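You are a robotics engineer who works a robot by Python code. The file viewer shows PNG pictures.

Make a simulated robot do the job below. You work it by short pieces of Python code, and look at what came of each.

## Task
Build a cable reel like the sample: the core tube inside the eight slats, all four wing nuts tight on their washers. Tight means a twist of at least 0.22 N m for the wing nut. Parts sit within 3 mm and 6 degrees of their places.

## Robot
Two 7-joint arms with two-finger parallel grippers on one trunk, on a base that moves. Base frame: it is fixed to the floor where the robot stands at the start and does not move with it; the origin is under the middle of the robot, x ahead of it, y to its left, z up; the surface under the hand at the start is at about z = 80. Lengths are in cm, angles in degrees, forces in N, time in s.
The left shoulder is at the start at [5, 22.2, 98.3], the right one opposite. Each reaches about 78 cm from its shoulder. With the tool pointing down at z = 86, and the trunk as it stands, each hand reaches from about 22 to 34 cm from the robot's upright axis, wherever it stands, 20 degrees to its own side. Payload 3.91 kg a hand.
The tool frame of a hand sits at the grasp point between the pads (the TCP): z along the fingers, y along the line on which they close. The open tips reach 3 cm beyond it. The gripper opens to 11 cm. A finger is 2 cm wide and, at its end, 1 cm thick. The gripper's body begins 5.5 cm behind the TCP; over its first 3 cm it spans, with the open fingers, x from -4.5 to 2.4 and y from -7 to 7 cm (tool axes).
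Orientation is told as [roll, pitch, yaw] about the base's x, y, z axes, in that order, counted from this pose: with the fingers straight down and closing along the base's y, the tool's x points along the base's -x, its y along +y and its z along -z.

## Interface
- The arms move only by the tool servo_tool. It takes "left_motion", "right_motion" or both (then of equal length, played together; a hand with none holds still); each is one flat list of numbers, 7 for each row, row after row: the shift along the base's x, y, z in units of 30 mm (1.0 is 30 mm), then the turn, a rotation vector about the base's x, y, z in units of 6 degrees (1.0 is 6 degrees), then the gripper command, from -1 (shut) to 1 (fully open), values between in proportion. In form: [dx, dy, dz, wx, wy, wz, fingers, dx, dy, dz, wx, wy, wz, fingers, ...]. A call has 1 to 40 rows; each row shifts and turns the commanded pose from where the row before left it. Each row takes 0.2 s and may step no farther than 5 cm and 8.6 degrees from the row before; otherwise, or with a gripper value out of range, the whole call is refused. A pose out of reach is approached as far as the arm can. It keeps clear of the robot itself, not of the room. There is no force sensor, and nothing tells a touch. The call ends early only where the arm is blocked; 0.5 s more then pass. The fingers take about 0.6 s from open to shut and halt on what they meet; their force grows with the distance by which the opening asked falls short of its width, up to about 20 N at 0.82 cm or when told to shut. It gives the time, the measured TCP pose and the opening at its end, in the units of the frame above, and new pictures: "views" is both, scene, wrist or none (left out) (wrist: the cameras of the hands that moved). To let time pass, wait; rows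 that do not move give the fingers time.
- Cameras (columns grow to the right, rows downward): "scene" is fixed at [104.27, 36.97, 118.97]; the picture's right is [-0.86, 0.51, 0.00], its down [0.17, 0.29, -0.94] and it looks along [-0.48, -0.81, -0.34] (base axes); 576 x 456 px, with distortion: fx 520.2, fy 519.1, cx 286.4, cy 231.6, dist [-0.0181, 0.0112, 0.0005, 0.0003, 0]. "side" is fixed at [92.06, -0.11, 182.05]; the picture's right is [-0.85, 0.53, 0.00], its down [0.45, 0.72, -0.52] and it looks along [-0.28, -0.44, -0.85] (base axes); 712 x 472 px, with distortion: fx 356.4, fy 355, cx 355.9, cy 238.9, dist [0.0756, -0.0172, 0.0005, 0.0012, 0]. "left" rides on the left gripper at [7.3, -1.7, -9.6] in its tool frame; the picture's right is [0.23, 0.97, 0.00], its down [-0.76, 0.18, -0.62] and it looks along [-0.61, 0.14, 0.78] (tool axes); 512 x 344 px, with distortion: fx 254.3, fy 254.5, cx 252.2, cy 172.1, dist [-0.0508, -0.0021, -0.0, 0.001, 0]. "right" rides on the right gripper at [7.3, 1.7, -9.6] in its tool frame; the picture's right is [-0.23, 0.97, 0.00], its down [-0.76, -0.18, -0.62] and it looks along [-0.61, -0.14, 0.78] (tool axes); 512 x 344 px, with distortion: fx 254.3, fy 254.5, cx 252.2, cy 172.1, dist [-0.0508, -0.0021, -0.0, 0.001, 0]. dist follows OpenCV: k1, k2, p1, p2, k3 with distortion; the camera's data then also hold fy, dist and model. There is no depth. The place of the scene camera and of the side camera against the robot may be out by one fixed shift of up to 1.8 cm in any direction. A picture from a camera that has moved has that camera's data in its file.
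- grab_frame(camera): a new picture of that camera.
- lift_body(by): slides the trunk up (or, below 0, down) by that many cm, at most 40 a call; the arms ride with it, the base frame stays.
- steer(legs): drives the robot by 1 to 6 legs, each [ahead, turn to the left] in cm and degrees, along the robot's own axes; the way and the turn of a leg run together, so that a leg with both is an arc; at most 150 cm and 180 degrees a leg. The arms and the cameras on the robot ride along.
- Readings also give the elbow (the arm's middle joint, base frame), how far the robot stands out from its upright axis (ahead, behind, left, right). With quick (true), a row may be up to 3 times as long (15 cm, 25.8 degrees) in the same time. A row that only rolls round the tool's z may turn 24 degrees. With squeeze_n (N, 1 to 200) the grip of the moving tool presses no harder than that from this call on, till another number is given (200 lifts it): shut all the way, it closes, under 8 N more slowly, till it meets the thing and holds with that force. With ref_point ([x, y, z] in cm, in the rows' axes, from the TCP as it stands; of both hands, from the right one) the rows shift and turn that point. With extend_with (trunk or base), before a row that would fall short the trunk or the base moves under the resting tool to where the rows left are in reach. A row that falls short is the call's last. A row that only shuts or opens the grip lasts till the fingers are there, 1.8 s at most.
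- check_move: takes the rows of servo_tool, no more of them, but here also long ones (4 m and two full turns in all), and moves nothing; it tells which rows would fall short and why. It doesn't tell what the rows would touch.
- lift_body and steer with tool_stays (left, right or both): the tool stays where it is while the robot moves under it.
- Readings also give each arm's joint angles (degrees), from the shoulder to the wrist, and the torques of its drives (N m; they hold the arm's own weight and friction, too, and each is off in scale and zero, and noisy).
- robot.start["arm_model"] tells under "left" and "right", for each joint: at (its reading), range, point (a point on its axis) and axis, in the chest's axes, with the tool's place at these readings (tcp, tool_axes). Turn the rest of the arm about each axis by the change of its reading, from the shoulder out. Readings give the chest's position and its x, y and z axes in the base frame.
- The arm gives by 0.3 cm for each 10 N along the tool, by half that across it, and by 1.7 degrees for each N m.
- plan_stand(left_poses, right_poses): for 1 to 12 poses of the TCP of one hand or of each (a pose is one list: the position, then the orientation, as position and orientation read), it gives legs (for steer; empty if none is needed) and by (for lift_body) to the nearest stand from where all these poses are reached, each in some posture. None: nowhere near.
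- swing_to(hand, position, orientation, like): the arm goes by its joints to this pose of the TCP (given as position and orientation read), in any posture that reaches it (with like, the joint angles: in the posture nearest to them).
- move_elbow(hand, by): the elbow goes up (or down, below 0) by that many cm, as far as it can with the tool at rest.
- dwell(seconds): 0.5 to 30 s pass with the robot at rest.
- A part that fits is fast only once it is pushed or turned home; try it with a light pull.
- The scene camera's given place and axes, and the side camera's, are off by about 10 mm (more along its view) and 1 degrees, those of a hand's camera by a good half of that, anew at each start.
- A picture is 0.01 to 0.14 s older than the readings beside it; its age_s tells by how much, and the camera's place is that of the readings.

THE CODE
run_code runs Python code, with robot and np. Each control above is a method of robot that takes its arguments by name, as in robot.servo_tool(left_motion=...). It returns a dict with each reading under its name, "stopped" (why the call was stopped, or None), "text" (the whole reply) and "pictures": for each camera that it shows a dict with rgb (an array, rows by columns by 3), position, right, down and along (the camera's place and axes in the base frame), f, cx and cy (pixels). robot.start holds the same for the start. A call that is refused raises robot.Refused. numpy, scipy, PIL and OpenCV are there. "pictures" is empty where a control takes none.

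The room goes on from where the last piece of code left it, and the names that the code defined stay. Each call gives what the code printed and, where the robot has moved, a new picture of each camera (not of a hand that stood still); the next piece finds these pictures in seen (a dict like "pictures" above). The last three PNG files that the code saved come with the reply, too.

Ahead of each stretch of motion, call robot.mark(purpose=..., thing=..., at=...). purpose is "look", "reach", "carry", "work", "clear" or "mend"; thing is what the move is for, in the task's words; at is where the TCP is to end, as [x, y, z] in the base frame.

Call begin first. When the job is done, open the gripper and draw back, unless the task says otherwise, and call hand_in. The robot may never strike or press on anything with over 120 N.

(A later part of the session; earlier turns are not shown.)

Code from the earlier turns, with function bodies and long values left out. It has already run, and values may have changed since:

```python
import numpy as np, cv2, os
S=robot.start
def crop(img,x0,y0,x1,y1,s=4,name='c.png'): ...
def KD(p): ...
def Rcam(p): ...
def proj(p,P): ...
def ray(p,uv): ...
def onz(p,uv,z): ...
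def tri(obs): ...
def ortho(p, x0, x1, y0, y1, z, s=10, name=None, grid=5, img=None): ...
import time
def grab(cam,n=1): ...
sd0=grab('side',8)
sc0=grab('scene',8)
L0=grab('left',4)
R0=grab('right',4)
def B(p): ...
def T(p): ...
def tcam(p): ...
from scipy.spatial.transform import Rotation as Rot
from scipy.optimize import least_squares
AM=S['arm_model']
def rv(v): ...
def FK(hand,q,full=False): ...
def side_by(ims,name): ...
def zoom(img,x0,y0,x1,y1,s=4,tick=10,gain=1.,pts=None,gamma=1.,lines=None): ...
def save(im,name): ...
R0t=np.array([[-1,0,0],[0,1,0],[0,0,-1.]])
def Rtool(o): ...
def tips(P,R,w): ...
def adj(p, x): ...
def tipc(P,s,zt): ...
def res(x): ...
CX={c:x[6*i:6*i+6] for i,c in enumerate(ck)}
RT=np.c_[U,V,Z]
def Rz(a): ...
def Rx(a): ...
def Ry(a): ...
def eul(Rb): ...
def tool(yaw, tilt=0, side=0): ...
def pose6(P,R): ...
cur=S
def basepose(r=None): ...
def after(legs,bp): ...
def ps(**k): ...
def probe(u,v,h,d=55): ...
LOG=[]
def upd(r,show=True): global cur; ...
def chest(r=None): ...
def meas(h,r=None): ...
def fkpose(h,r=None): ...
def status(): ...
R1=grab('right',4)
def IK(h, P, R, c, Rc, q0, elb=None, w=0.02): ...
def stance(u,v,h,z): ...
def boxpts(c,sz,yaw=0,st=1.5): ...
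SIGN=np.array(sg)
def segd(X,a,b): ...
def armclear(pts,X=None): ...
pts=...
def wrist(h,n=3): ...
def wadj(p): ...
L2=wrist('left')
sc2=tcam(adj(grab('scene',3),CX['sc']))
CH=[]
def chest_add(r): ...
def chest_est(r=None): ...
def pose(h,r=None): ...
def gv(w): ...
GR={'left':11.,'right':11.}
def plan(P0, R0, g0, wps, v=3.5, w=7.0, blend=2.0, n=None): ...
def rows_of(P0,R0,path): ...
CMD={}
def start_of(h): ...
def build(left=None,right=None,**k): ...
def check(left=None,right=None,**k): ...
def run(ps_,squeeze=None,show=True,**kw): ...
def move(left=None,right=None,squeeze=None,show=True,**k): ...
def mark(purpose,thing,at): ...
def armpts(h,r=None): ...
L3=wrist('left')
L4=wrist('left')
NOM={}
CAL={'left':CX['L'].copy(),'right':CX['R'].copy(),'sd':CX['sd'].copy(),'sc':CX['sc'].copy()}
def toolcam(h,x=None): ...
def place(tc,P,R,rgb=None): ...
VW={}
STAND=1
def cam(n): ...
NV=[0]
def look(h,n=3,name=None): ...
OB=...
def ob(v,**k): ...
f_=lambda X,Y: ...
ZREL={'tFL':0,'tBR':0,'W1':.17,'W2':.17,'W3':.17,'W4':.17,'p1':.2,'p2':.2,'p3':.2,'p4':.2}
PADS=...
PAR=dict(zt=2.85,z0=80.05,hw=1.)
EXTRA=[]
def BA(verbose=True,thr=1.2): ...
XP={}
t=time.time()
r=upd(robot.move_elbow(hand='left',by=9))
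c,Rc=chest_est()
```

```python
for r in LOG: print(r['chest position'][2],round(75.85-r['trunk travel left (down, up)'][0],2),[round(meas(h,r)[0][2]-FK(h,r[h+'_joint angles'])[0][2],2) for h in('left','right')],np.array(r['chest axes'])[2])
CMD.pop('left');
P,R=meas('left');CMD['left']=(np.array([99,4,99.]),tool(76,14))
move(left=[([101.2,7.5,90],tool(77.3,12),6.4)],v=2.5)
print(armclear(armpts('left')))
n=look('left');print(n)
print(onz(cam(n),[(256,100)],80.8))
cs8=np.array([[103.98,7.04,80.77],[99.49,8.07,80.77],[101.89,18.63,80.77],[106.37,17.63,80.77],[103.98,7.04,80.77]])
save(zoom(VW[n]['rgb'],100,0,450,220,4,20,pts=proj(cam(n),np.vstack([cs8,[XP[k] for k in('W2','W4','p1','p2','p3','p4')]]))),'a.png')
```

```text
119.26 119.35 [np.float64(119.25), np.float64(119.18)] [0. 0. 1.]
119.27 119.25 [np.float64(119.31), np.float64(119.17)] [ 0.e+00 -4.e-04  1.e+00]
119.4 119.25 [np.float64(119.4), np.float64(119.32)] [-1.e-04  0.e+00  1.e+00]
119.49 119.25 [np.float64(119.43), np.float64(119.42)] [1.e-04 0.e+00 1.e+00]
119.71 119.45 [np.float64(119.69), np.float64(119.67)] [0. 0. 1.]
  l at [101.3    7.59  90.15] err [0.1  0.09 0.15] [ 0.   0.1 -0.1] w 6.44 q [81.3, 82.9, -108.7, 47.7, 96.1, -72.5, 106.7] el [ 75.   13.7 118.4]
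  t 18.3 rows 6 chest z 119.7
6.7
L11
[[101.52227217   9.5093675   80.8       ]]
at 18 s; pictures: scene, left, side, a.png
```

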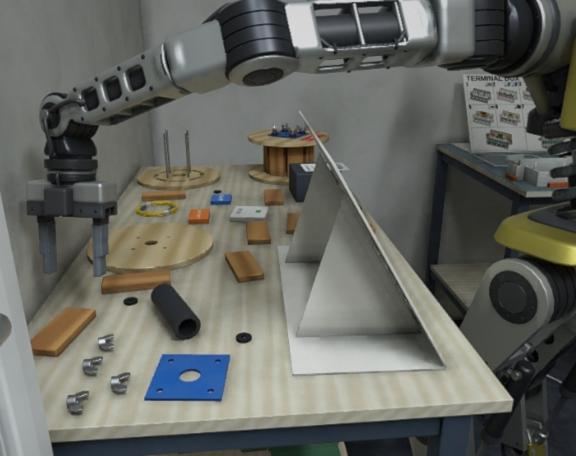

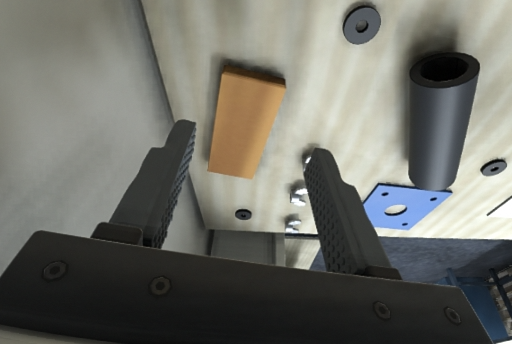

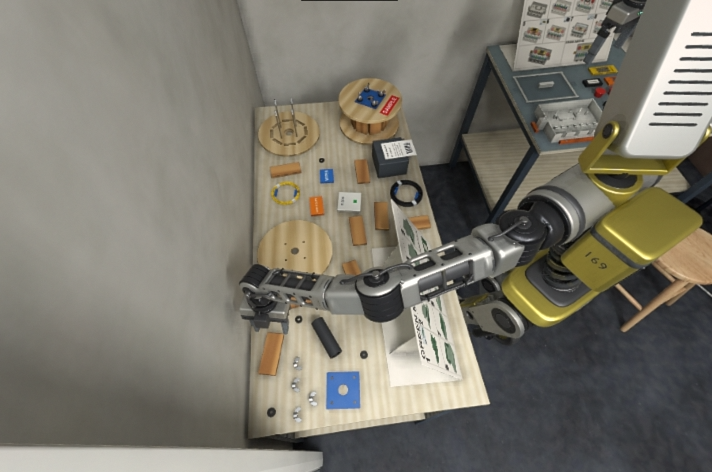

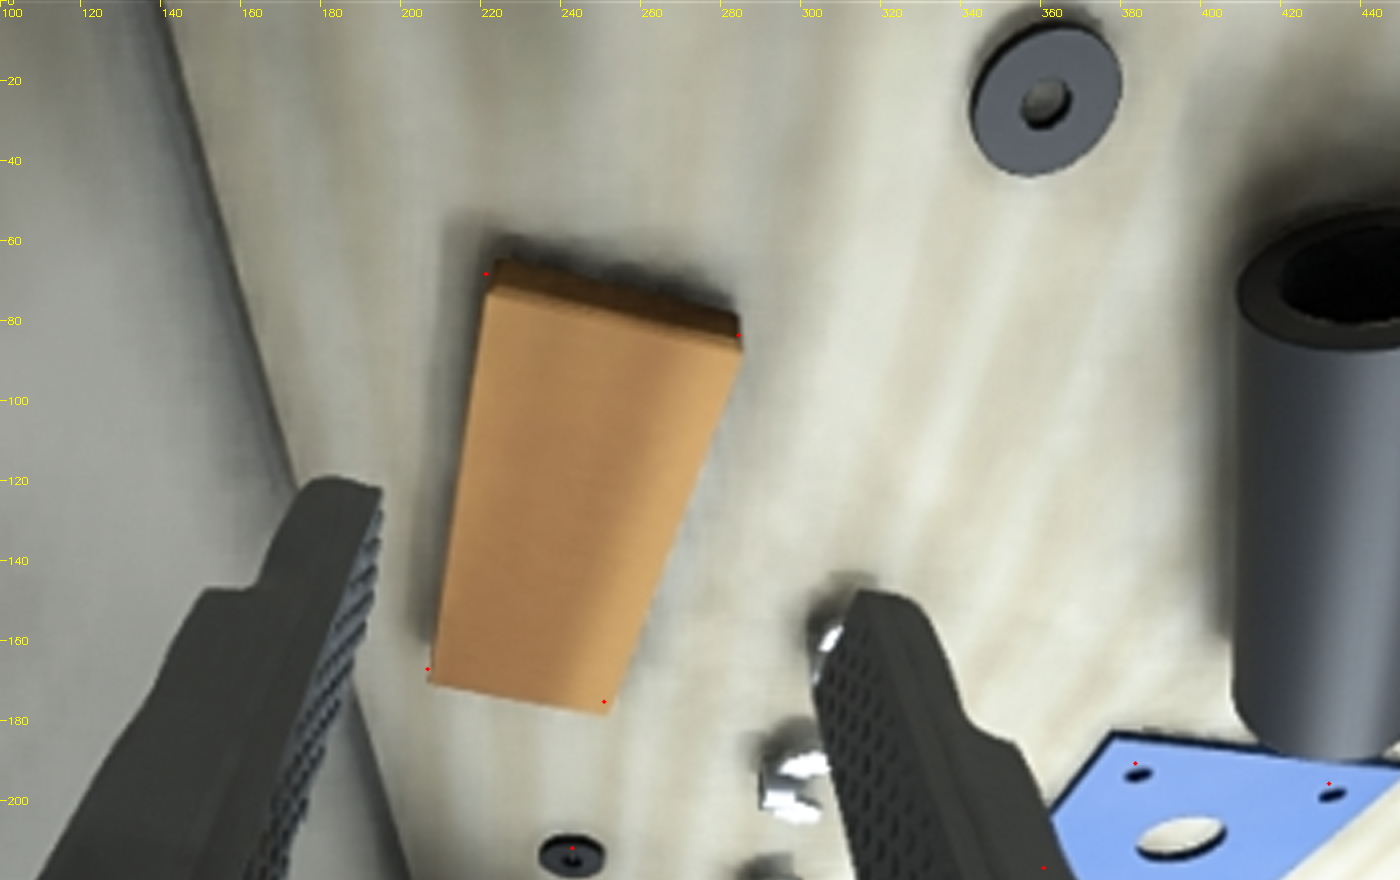

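```python
def chest_z(r): return np.mean([r['chest position'][2]]+[r[h+'_position'][2]-FK(h,r[h+'_joint angles'])[0][2] for h in('left','right')])
def chest_est(r=None):
    r=r or cur
    c=np.mean([a for a,b in CH],0).copy();yaw=np.mean([b[2] for a,b in CH]);c[2]=chest_z(r)
    return c,Rz(np.degrees(yaw))
for n_,p in(('L2',L2),('L3',L3),('L4',L4)):
    VW[n_]['P'],VW[n_]['R']=pose('left',p['reading'])
VW['L11']['P'],VW['L11']['R']=pose('left');VW['R1']['P'][2]+=chest_z(LOG[0])-119.35
ob('L11',W3=(361.6,24.6),W4=(243,213.8),p1=(384.7,193.7),p2=(433,198.6),S8a=(221.8,73),S8b=(285.7,87.2),S8c=(252.2,178.6),S8d=(207,170.2),S8a0=(224.3,64.6),S8b0=(284.3,78.5))
ob('L4',S8a0=(216,49),S8b0=(258.4,58))
ZREL.update(S8a0=0,S8b0=0,W3=.2)
def flat(D,z0):
    z=np.array([D[k][2] for k in('S8a','S8b','S8c','S8d','S3a','S3b','S3c','S3d')]);r=list((z-z.mean())/.03)
    for a in(('f1','f2','f3','f4'),('p1','p2','p3','p4')):
        z=np.array([D[k][2] for k in a]);r+=list((z-z.mean())/.02)
    return r
EXTRA=[flat];BA()
for n in XP: print(n,XP[n].round(2),end='; ')
print(pose('left')[0],VW['L11']['dx'])
```

```text
cost 34.7 {'zt': 2.8, 'z0': 80.07, 'hw': 0.94} [0.23 0.22 0.03]
left [-0.13 -0.58  0.43  0.12  0.24 -0.33] +- [0.04 0.15 0.18 0.16 0.1  0.11]
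right [ 0.05  0.6   1.19 -0.18 -0.37 -0.15] +- [0.07 0.16 0.19 0.16 0.17 0.16]
sd [ 0.53 -0.33  0.19 -0.94  0.12 -0.15] +- [0.54 0.48 0.26 0.23 0.27 0.17]
sc [ 1.67  0.57 -0.22 -0.34 -0.45 -0.05] +- [0.25 0.26 0.2  0.1  0.15 0.16]
stands [[0.01, -0.0, 0.0, 0.01], [0.0, -0.0, -0.0, -0.02]]
  resid S8b L3 [1.9 0.9]
tFL [47.21 31.92 80.03]; tBR [109.47 -89.88  80.06]; sgT [ 66.48 -16.87 106.4 ]; sgBL [71.83 25.15 80.17]; sgBR [ 70.64 -16.79  80.29]; sgFL [52.76 25.52 80.36]; p1 [86.93 21.14 80.33]; p2 [81.01 21.72 80.33]; p3 [87.53 27.03 80.32]; p4 [81.63 27.63 80.33]; W2 [77.67 16.17 80.18]; W3 [95.18  3.97 80.22]; W1 [ 83.87 -57.16  80.23]; f1 [ 98.32 -21.36  81.22]; f2 [ 92.38 -21.4   81.22]; f3 [ 98.28 -15.45  81.22]; f4 [ 92.32 -15.48  81.22]; grn [ 73.78 -35.69  81.33]; r1 [ 98.62 -75.62  94.09]; r2 [ 92.62 -75.65  93.98]; W4 [102.9   27.15  80.2 ]; S8a [103.95   7.15  80.91]; S8b [99.45  8.11 80.9 ]; S8c [101.77  18.7   80.91]; S8d [106.32  17.71  80.91]; S3a [ 72.2  -29.6   80.91]; S3b [ 72.07 -18.65  80.91]; S3c [ 76.56 -18.52  80.9 ]; S3d [ 76.73 -29.43  80.9 ]; wb1 [ 71.29 -39.29  80.83]; wb2 [ 72.54 -31.49  81.15]; wb3 [ 80.48 -32.79  80.79]; wb4 [ 79.01 -40.56  81.15]; S8a0 [103.89   6.98  80.07]; S8b0 [99.54  7.91 80.07]; [101.29893184   7.58662408  90.0813635 ] [ 0.0365051  -0.07114899 -0.01704827 -0.01578247 -0.02469232 -0.02000856]
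at 18 s; pictures: none, as the robot has not moved
```

```python
def sync(*hs):
    for h in hs or('left','right'): CMD[h]=pose(h)
def grip(h,w,squeeze=None,rows=1,show=True):
    a={h+'_motion':[0,0,0,0,0,0,gv(w)]*rows}
    if squeeze is not None: a['squeeze_n']=squeeze
    r=robot.servo_tool(views='none',**a);upd(r,False);chest_add(r);GR[h]=w
    if show: print('  grip',h,r[h+'_width'],'t',r['clock'],'err',(pose(h)[0]-start_of(h)[0]).round(2))
    return r[h+'_width']
sync('left')
move(left=[([101.9,8.6,85.5],tool(77.5,12),6.4),([101.94,8.7,83.2],None,None,.5)],v=2.5)
print(armclear(armpts('left')),meas('left')[0].round(2),cur['left_joint torques'])
n=look('left');print(n)
save(zoom(VW[n]['rgb'],130,60,400,240,5,20),'a.png')
```

```text
l at [101.9    8.65  83.07] err [-0.04 -0.05 -0.13] [-0.1  0.   0.2] w 6.43 q [63.0, 72.4, -108.6, 30.5, 113.4, -62.9, 97.8] el [ 75.6   9.1 114. ]
  t 19.8 rows 6 chest z 119.71
3.6 [101.9    8.64  83.08] [5.29, 6.11, 2.51, -2.96, -0.14, -0.19, -0.15]
L12
at 20 s; pictures: scene, left, side, a.png
```

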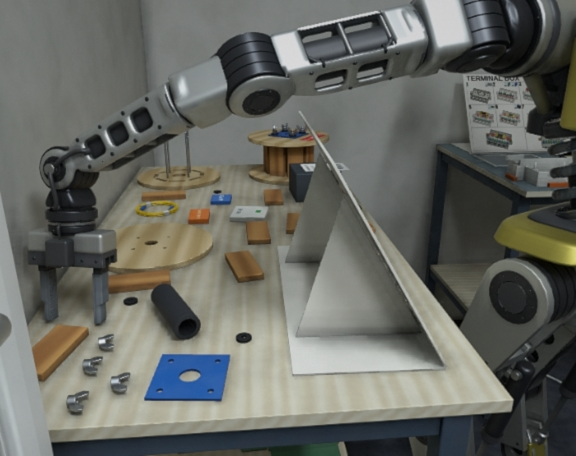

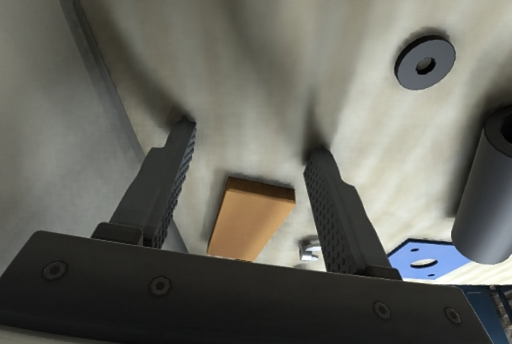

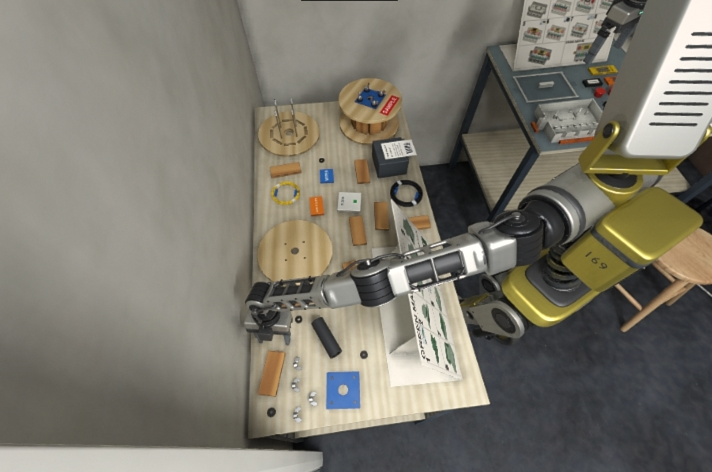

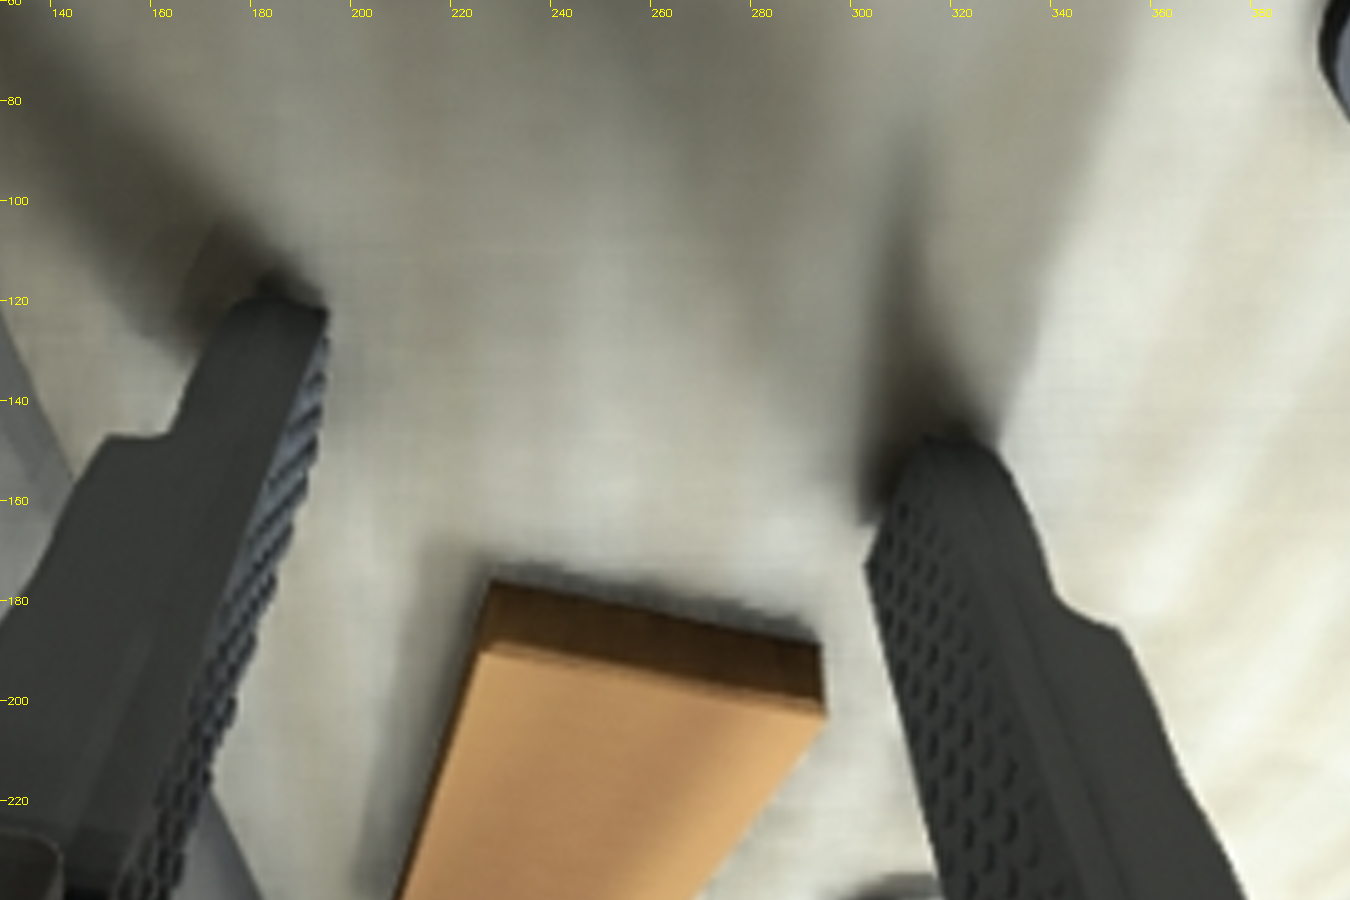

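```python
p=cam('L12')
a=onz(p,[(225.7,190.6),(295.2,203.2)],80.9);b=onz(p,[(228,175.8),(294,189)],80.07);print(a.round(2),b.round(2),np.degrees(np.arctan2(*(a[0]-a[1])[[1,0]]))+90)
print('W3',onz(p,[(425.5,64)],80.27).round(2))
ns=look('side');nc=look('scene')
o1=ortho(cam('sd'),88,112,-2,34,80.9,25,None,5);o2=ortho(cam(ns),88,112,-2,34,80.9,25,None,5)
save(np.vstack([o1,o2]),'a.png')
d=np.abs(VW[nc]['rgb'].astype(int)-sc0['rgb']).max(2).astype(np.uint8);save(np.clip(d*4.,0,255).astype(np.uint8),'b.png')
```

```text
[[103.69  12.4   80.9 ]
 [ 99.15  13.44  80.9 ]] [[103.6   11.94  80.07]
 [ 99.25  12.99  80.07]] 77.17399370894404
W3 [[95.24  3.97 80.27]]
at 20 s; pictures: a.png, b.png
```

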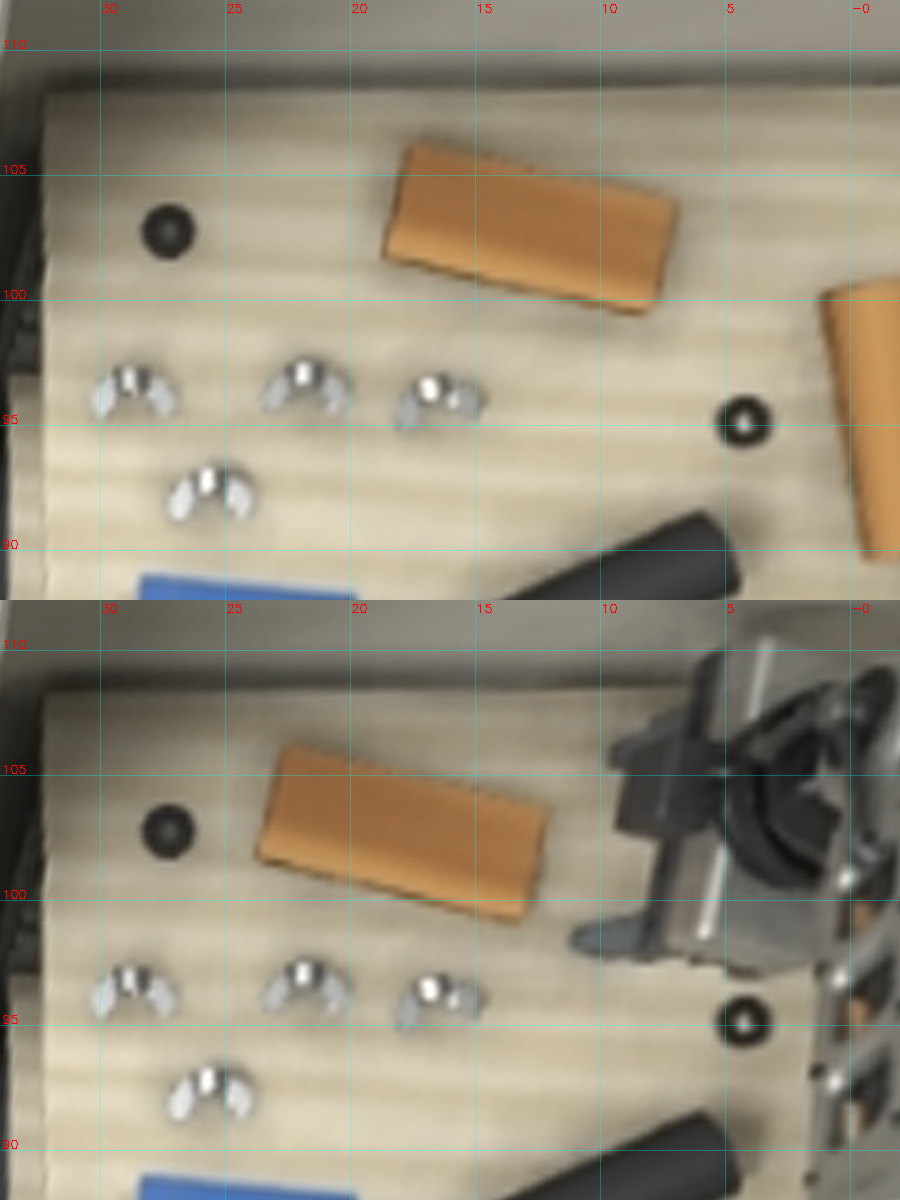

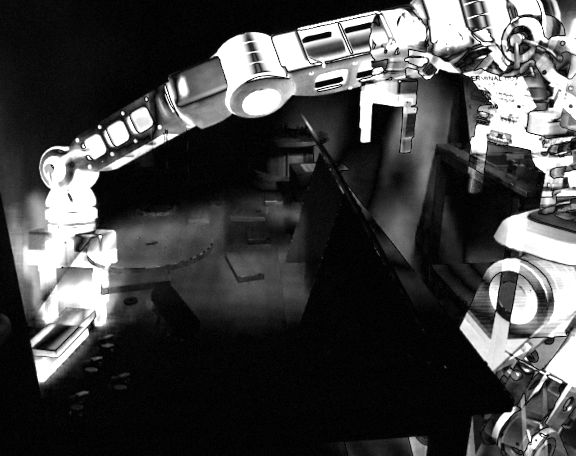

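```python
mark('mend','slat at the back left',[101.7,13.8,83.1])
move(left=[([101.2,10.3,84.6],tool(77.2,12),5.9),([101.66,13.7,84.4],None,None),([101.68,13.8,83.2],None,None,.5)],v=2.,blend=1.5)
print(armclear(armpts('left')))
n=look('left');print(n)
save(zoom(VW[n]['rgb'],130,60,400,240,5,20),'a.png')
```

```text
l at [101.63  13.73  83.22] err [-0.05 -0.07  0.02] [-0.2  0.  -0. ] w 5.92 q [58.4, 77.5, -107.6, 32.1, 117.4, -60.3, 92.3] el [ 75.1  12.2 114.8]
  t 21.2 rows 6 chest z 119.7
4.0
L15
at 21 s; pictures: scene, left, side, a.png
```

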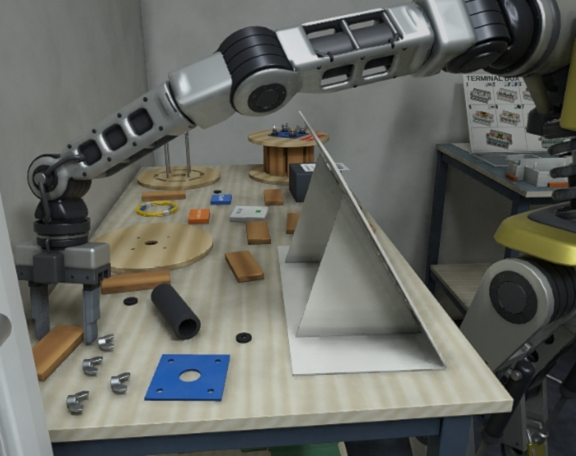

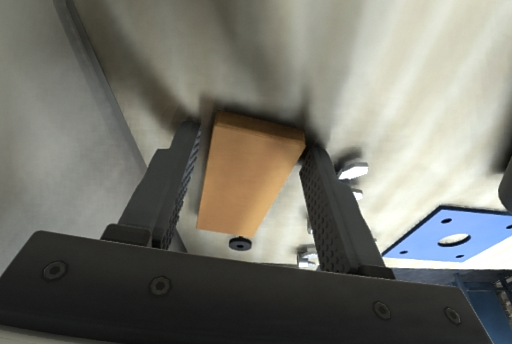

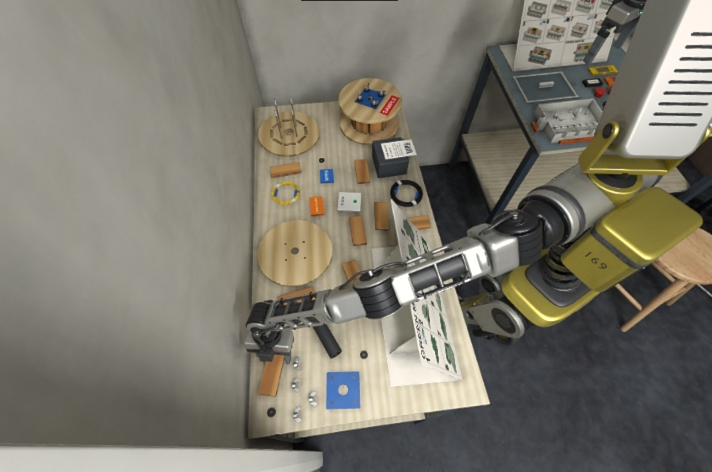

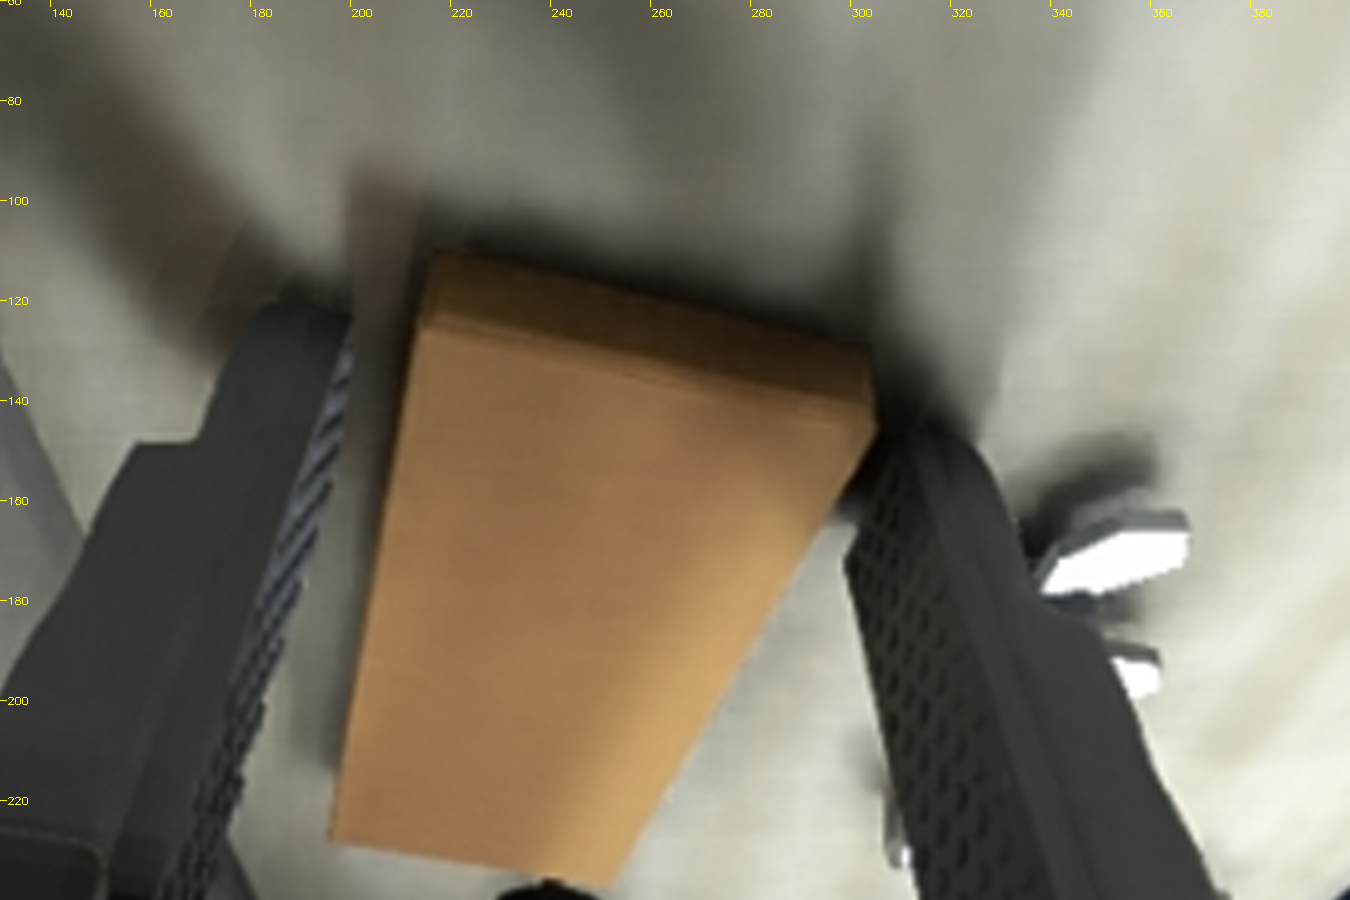

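```python
r=robot.servo_tool(left_motion=[0,0,-.12/3,0,0,0,gv(5.9), 0,0,0,0,0,0,-1],views='none');upd(r,False);chest_add(r);GR['left']=0.
CMD['left']=(CMD['left'][0]-[0,0,.12],CMD['left'][1]);print(r['left_width'],r['clock'],pose('left')[0].round(2))
assert 4.1<r['left_width']<4.8
mark('carry','slat',[72,-30,114])
move(left=[([101.2,13.5,87],None,None,.7),([98,8,98],tool(70,12),None)],v=3)
print(armclear(armpts('left')))
n=look('left');print(n)
```

```text
4.51 22.3 [101.61  13.67  83.18]
  l at [97.9   7.96 98.  ] err [-0.1  -0.04  0.  ] [-0.3 -0.3  0.2] w 4.51 q [89.0, 96.8, -95.4, 70.4, 80.9, -87.3, 108.5] el [ 72.3  20.2 119.6]
  t 24.6 rows 9 chest z 119.7
7.6
L16
at 25 s; pictures: scene, left, side
```

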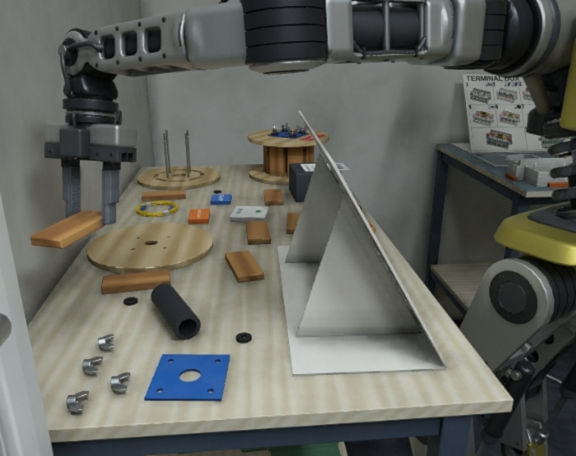

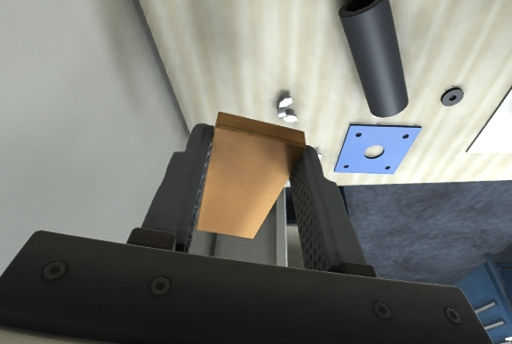

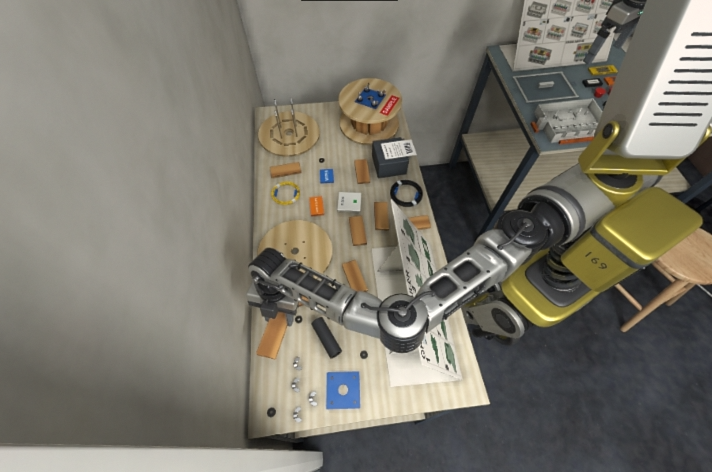

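```python
def simIK(h,path,q,c,Rc):
    q=np.array(q,float);rg=np.array(AM[h]['range']);out=[]
    for P,R,g in path:
        Pl=Rc.T@(P-c);Rl=Rc.T@R
        for it in range(12):
            p,r,pt,ax=FK(h,q,True);e=np.r_[Pl-p,Rot.from_matrix(Rl@r.T).as_rotvec()*20]
            if np.linalg.norm(e)<.02: break
            J=np.vstack([np.cross(ax,p-pt).T,ax.T*20])
            W=np.ones(7)
            dq=J.T@np.linalg.solve(J@J.T+.5*np.eye(6),e)
            lim=((q+np.degrees(dq)>rg[:,1])|(q+np.degrees(dq)<rg[:,0]))
            if lim.any():
                J2=J*(~lim);dq=J2.T@np.linalg.solve(J2@J2.T+.5*np.eye(6),e)
            dq=np.degrees(dq);dq*=min(1,8/np.abs(dq).max());q=np.clip(q+dq,rg[:,0],rg[:,1])
        p,r,pt,ax=FK(h,q,True);out.append((q.copy(),np.linalg.norm(np.r_[Pl-p,Rot.from_matrix(Rl@r.T).as_rotvec()*20]),pt@Rc.T+c))
    return out
def sim(h,wps,start=None,ch=None,q=None,show=True,**k):
    c,Rc=ch or chest_est();P0,R0_=start or start_of(h)
    path=plan(P0,R0_,GR[h],wps,**k);o=simIK(h,path,cur[h+'_joint angles'] if q is None else q,c,Rc)
    Q=np.array([a[0] for a in o])
    if show: print(h,len(o),'rows; end q',Q[-1].round(),'maxerr',round(max(a[1] for a in o),2),'min',Q.min(0).round(),'max',Q.max(0).round(),'el',o[-1][2][3].round(),'sign',min(armclear(a[2]) for a in o))
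    return o[-1][0],path[-1][:2]
c,Rc=chest_est()
def rob(p): return np.array([c[0],c[1],0])+Rc@np.array(p,float)
hd=np.degrees(np.arctan2(Rc[1,0],Rc[0,0]))
wpL=[([90,-10,106],tool(10,12),None),([72,-30,110],tool(-70,15),None),(rob([36,8,109]),tool(hd-75,50),None)]
q,e=sim('left',wpL);print(rob([36,8,109]))
check(left=wpL)
bp=basepose()
def solve_legs(bp,goal,R2=13.):
    def f(x): 
        return after([[x[0],-90-bp[2]],[x[1],0],[x[2],90+goal[2]]],bp)[:2]-goal[:2]
    s=least_squares(lambda y:f([2.,y[0],y[1]]),[30,20]);return [[2.,round(-90-bp[2],1)],[round(s.x[0],1),0],[round(s.x[1],1),90+goal[2]]]
legs=solve_legs(bp,np.array([37,-43.5,0]));print(legs,[after(legs[:i+1],bp).round(1) for i in range(3)])
```

```text
left 33 rows; end q [ 82.  64. -78. 132.  98. -47.  -9.] maxerr 0.01 min [ 82.  62. -95.  71.  78. -96.  -9.] max [ 97.  97. -78. 132.  98. -47. 107.] el [ 76.   4. 118.] sign 6.5
[ 47.29037352 -28.45524636 109.        ]
33 rows: every row is in reach
[[2.0, np.float64(-26.2)], [np.float64(30.1), 0], [np.float64(19.1), np.float64(90.0)]] [array([ 24.8,  -1.2, -90. ]), array([ 24.8, -31.3, -90. ]), array([ 37. , -43.5,   0. ])]
at 25 s; pictures: scene, side
```

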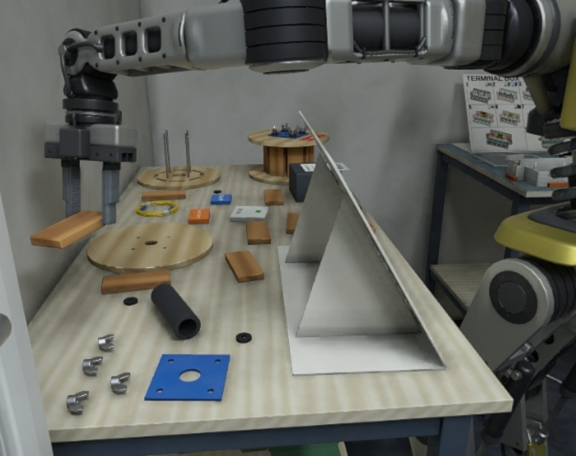

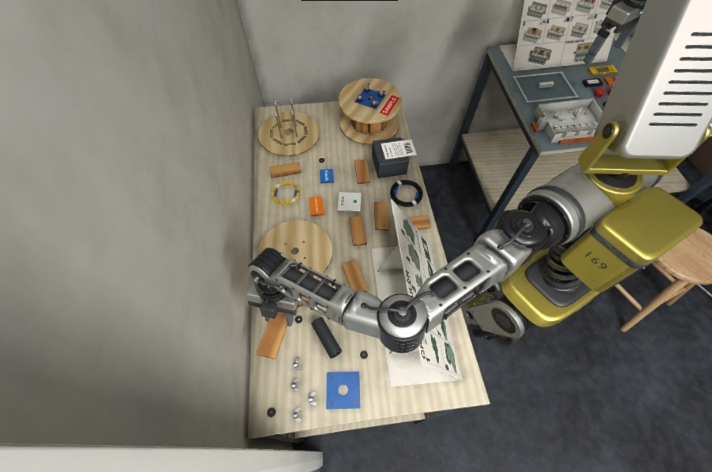

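```python
def handpts(h,P,R,w=7):
    s=-1.7 if h=='left' else 1.7
    L=[[x,y,z] for x in(-2.4,2.4) for y in(-6.3,-3,0,3,6.3) for z in(-5.5,-8,-10.5)]+[[-4.5,y,z] for y in(-2,2) for z in(-5.5,-10)]
    L+=[[x,sg*(w/2+d),z] for x in(-1,1) for sg in(-1,1) for d,z in((0,3),(1,3),(1.6,.8),(2,-5))]
    L+=[[7.3+a,s+b,-9.6+c_] for a in(-1,3.2) for b in(-1.8,1.8) for c_ in(-3.5,1.5)]
    L+=[[4.5*np.cos(a),4.5*np.sin(a),z] for a in np.arange(0,6.2,.8) for z in(-12,-16)]
    return P+np.array(L)@R.T
from scipy.spatial import cKDTree
def cyl(c,r,z0,z1,st=1.5):
    return np.array([[c[0]+rr*np.cos(a),c[1]+rr*np.sin(a),z] for rr in np.arange(r,0,-2) for a in np.arange(0,6.28,st/rr) for z in(z0,z1)])
OBST={'sign':SIGN,'dbox':np.vstack([boxpts([59,-51,84.7],[11,11,9.4]),boxpts([55.5,-51.5,89.6],[12,8,.2])]),
 'sample':np.vstack([cyl((63.2,-74.5),12,91,92.4),cyl((63.2,-74.5),6,93,95),cyl((63.2,-74.5),7,84,88)]),
 'wall':boxpts([109.6,-30,100],[0,140,50],st=2)}
KD_={k:cKDTree(v) for k,v in OBST.items()}
def clear(h,wps,start=None,**k):
    P0,R0_=start or start_of(h);path=plan(P0,R0_,GR[h],wps,**k)
    X=np.vstack([handpts(h,P,R,max(g,4.5)) for P,R,g in path])
    o={k_:round(float(t.query(X)[0].min()),1) for k_,t in KD_.items()};o['zmin']=round(float(X[:,2].min()),1);print(h,o);return o
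wpL=[([90,-10,107],tool(10,12),None),([72,-31,113],tool(-70,18),None),(rob([42,2,109]),tool(hd-90,65),None)]
sim('left',wpL);clear('left',wpL);check(left=wpL)
wpL=[([90,-10,107],tool(10,12),None),([72,-31,114],tool(-70,18),None),(rob([42,1,111]),tool(hd-90,65),None)]
sim('left',wpL);clear('left',wpL);
```

```text
left 36 rows; end q [ 69.  47. -68. 109. 118. -46. -45.] maxerr 0.01 min [ 69.  47. -95.  71.  78. -98. -45.] max [ 99.  97. -68. 116. 118. -45. 107.] el [ 74.  -4. 112.] sign 2.0
left {'sign': 6.7, 'dbox': 19.0, 'sample': 29.6, 'wall': 5.6, 'zmin': 95.1}
36 rows: every row is in reach
left 36 rows; end q [ 71.  45. -67. 109. 117. -47. -40.] maxerr 0.01 min [ 71.  45. -95.  71.  78. -98. -40.] max [100.  97. -67. 116. 117. -47. 107.] el [ 73.  -5. 113.] sign 2.4
left {'sign': 8.0, 'dbox': 20.7, 'sample': 30.4, 'wall': 5.6, 'zmin': 95.1}
at 25 s; pictures: scene, side
```

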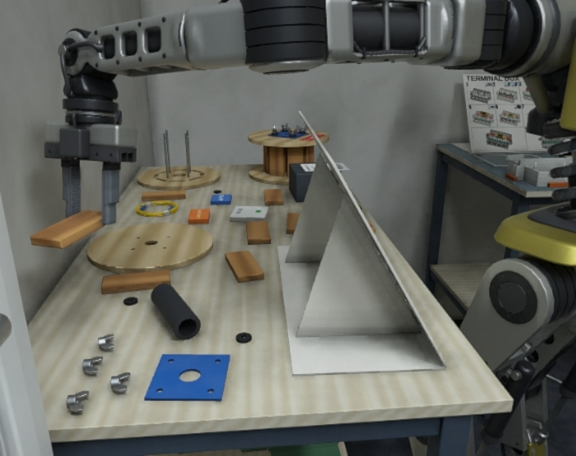

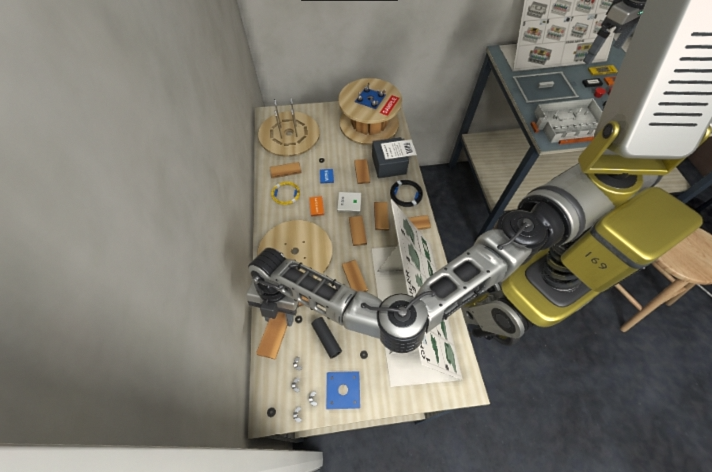

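```python
wpL=[([90,-10,107],tool(10,12),None),([72,-31,113],tool(-70,18),None),(rob([42,1,112]),tool(hd-90,45),None)]
sim('left',wpL);clear('left',wpL)
path=plan(*start_of('left'),GR['left'],wpL)
mark('carry','slat',rob([42,1,112]))
run({'left':path[:22]});print(armclear(armpts('left')))
if armclear(armpts('left'))>6:
    run({'left':path[22:]});print(armclear(armpts('left')))
```

```text
left 35 rows; end q [ 84.  39. -72. 107. 107. -64. -25.] maxerr 0.01 min [ 84.  39. -95.  71.  78. -98. -25.] max [ 99.  97. -72. 112. 107. -64. 107.] el [ 72.  -9. 118.] sign 6.2
left {'sign': 8.9, 'dbox': 21.0, 'sample': 30.6, 'wall': 5.6, 'zmin': 95.1}
  l at [ 70.33 -31.39 112.95] err [-0.15 -0.13  0.03] [-0.   0.1  0.1] w 4.5 q [100.0, 59.3, -81.1, 102.1, 89.2, -89.2, 33.0] el [ 75.6   1.8 122.4]
  t 29.6 rows 22 chest z 119.37
9.6
  l at [ 43.33 -37.16 111.88] err [-0.31 -0.24 -0.12] [ 0.2  0.1 -0.1] w 4.5 q [83.6, 37.6, -71.1, 106.0, 106.9, -64.2, -24.2] el [ 72.4  -9.1 117.4]
  t 32.7 rows 13 chest z 119.66
5.9
at 33 s; pictures: scene, left, side
```

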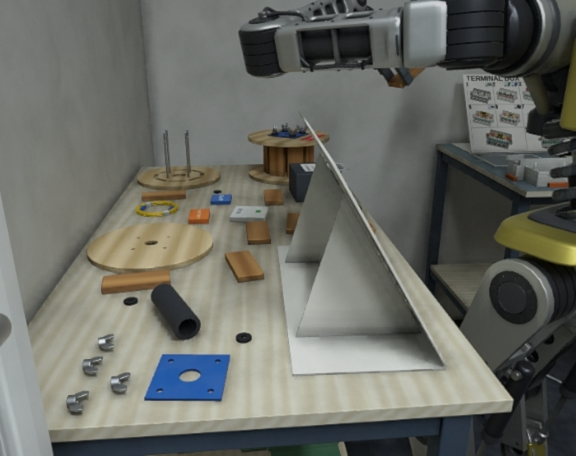

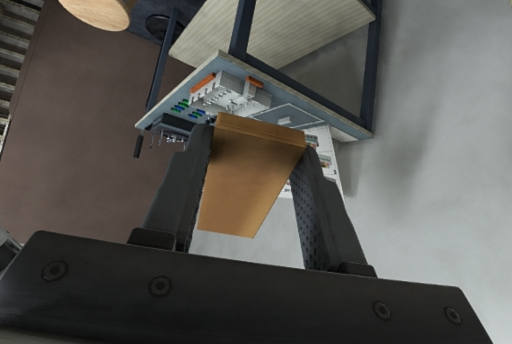

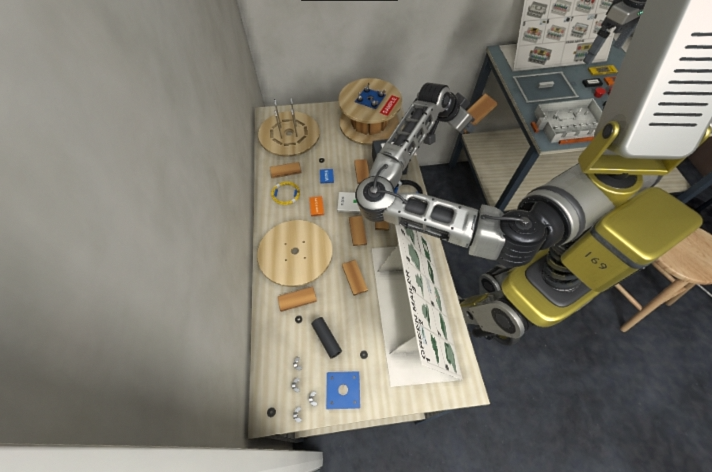

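```python
def drive(legs):
    global STAND
    r=upd(robot.steer(legs=[[float(a),float(b)] for a,b in legs]),False);CH.clear();CMD.clear();chest_add(r);STAND+=1
    print('base',basepose().round(2),'t',r['clock'],r['stopped']);return r
mark('carry','slat',[79,-42.5,112])
drive([[2,-26.2],[30.1,0]])
bp=basepose()
Rr_=(37-bp[0])/(0-np.sin(np.radians(bp[2])));leg=[Rr_*np.radians(-bp[2]),-bp[2]];print(leg,after([leg],bp))
if not cur['stopped'] and abs(bp[0]-24.8)<1.5 and abs(after([leg],bp)[1]+43.5)<2:
    drive([leg]);status()
```

```text
STOPPED stopped in leg 2: the robot was blocked; the commanded pose is now the measured one
base [ 24.72 -18.22 -89.75] t 45.0 stopped in leg 2: the robot was blocked; the commanded pose is now the measured one
[np.float64(19.238298695162097), np.float64(89.75)] [ 37.         -30.44552937   0.        ]
at 45 s; pictures: scene, right, left, side
```

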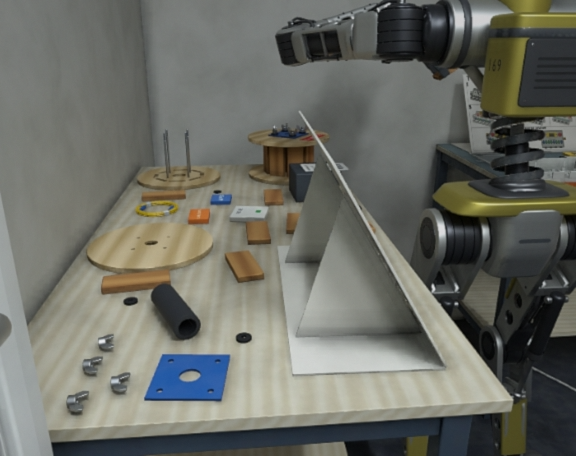

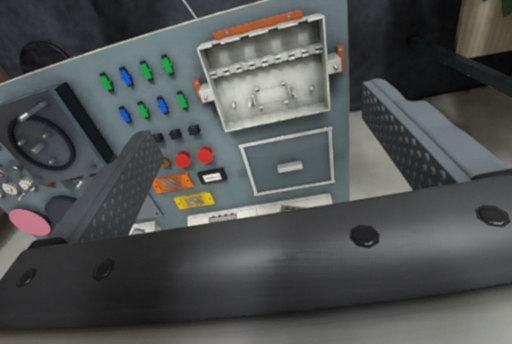

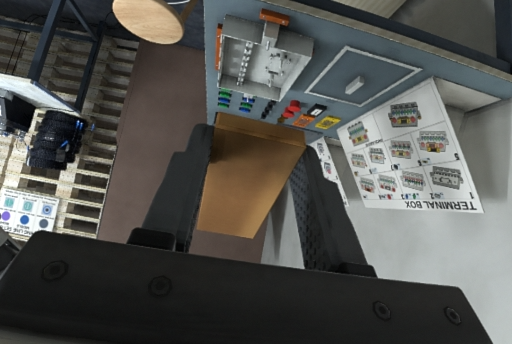

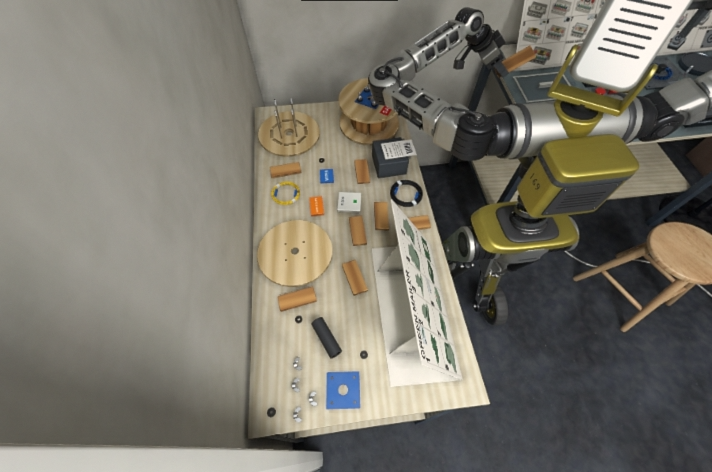

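```python
print(cur['text']);status()
nL=look('left');nR=look('right');nc=look('scene');ns=look('side');print(nL,nR,nc,ns)
save(np.vstack([zoom(im,40,400,576,456,2.6,20,gamma=.6) for im in(sc0['rgb'],sc2['rgb'],VW[nc]['rgb'])]),'a.png')
a=ortho(cam(nR),0,75,-125,-10,28.7,8,None,5,img=(255*(VW[nR]['rgb']/255.)**.6).astype(np.uint8));save(a,'b.png')
save(zoom(VW[nc]['rgb'],380,160,576,456,4,20,gamma=.6),'c.png')
```

```text
clock: 45.0
left_position: [-2.3, -65.46, 111.79]
left_orientation: [-0.3, -45.1, 155.4]
left_width: 4.5
left_joint angles: [83.5, 37.7, -71.1, 106.0, 106.9, -64.2, -24.3]
left_joint torques: [12.35, -0.32, 7.36, 0.29, 0.21, 0.61, -0.1]
left_elbow: [37.38, -70.27, 117.71]
right_position: [-36.96, -41.67, 122.5]
right_orientation: [0.0, 0.0, -114.8]
right_width: 10.99
right_joint angles: [0.0, 125.2, 13.6, 98.1, 127.0, -96.3, 14.6]
right_joint torques: [4.98, 9.52, 3.87, -2.02, 0.13, 0.08, 0.02]
right_elbow: [-30.11, -14.03, 137.11]
trunk travel left (down, up): [-43.8, 4.4]
robot x, y, heading: [14.68, -26.97, -114.8]
stands out: [47.8, 29.3, 45.6, 53.2]
chest position: [14.53, -27.01, 119.62]
chest axes: [[-0.4199, -0.9076, -0.0002], [0.9076, -0.4199, 0.0], [-0.0001, -0.0002, 1.0]]
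stopped in leg 2: the robot was blocked; the commanded pose is now the measured one
t 45.0 base [ 24.72 -18.22 -89.75] chest z 119.62 [-43.8, 4.4] out [47.8, 29.3, 45.6, 53.2]
  l [ 25.63 -60.28 111.79] z [-0.708 -0.    -0.706] y [ 0.004 -1.    -0.004] w 4.5 q [83.5, 37.7, -71.1, 106.0, 106.9, -64.2, -24.3] el [ 63.6 -47.8 117.7] fk- [-0.19 -0.14  0.01]
  r [-15.84 -53.4  122.5 ] z [ 0.  0. -1.] y [1.    0.004 0.   ] w 10.99 q [0.0, 125.2, 13.6, 98.1, 127.0, -96.3, 14.6] el [-21.3 -25.5 137.1] fk- [-0.09  0.   -0.01]
L17 R18 sc19 sd20
at 45 s; pictures: a.png, b.png, c.png
```

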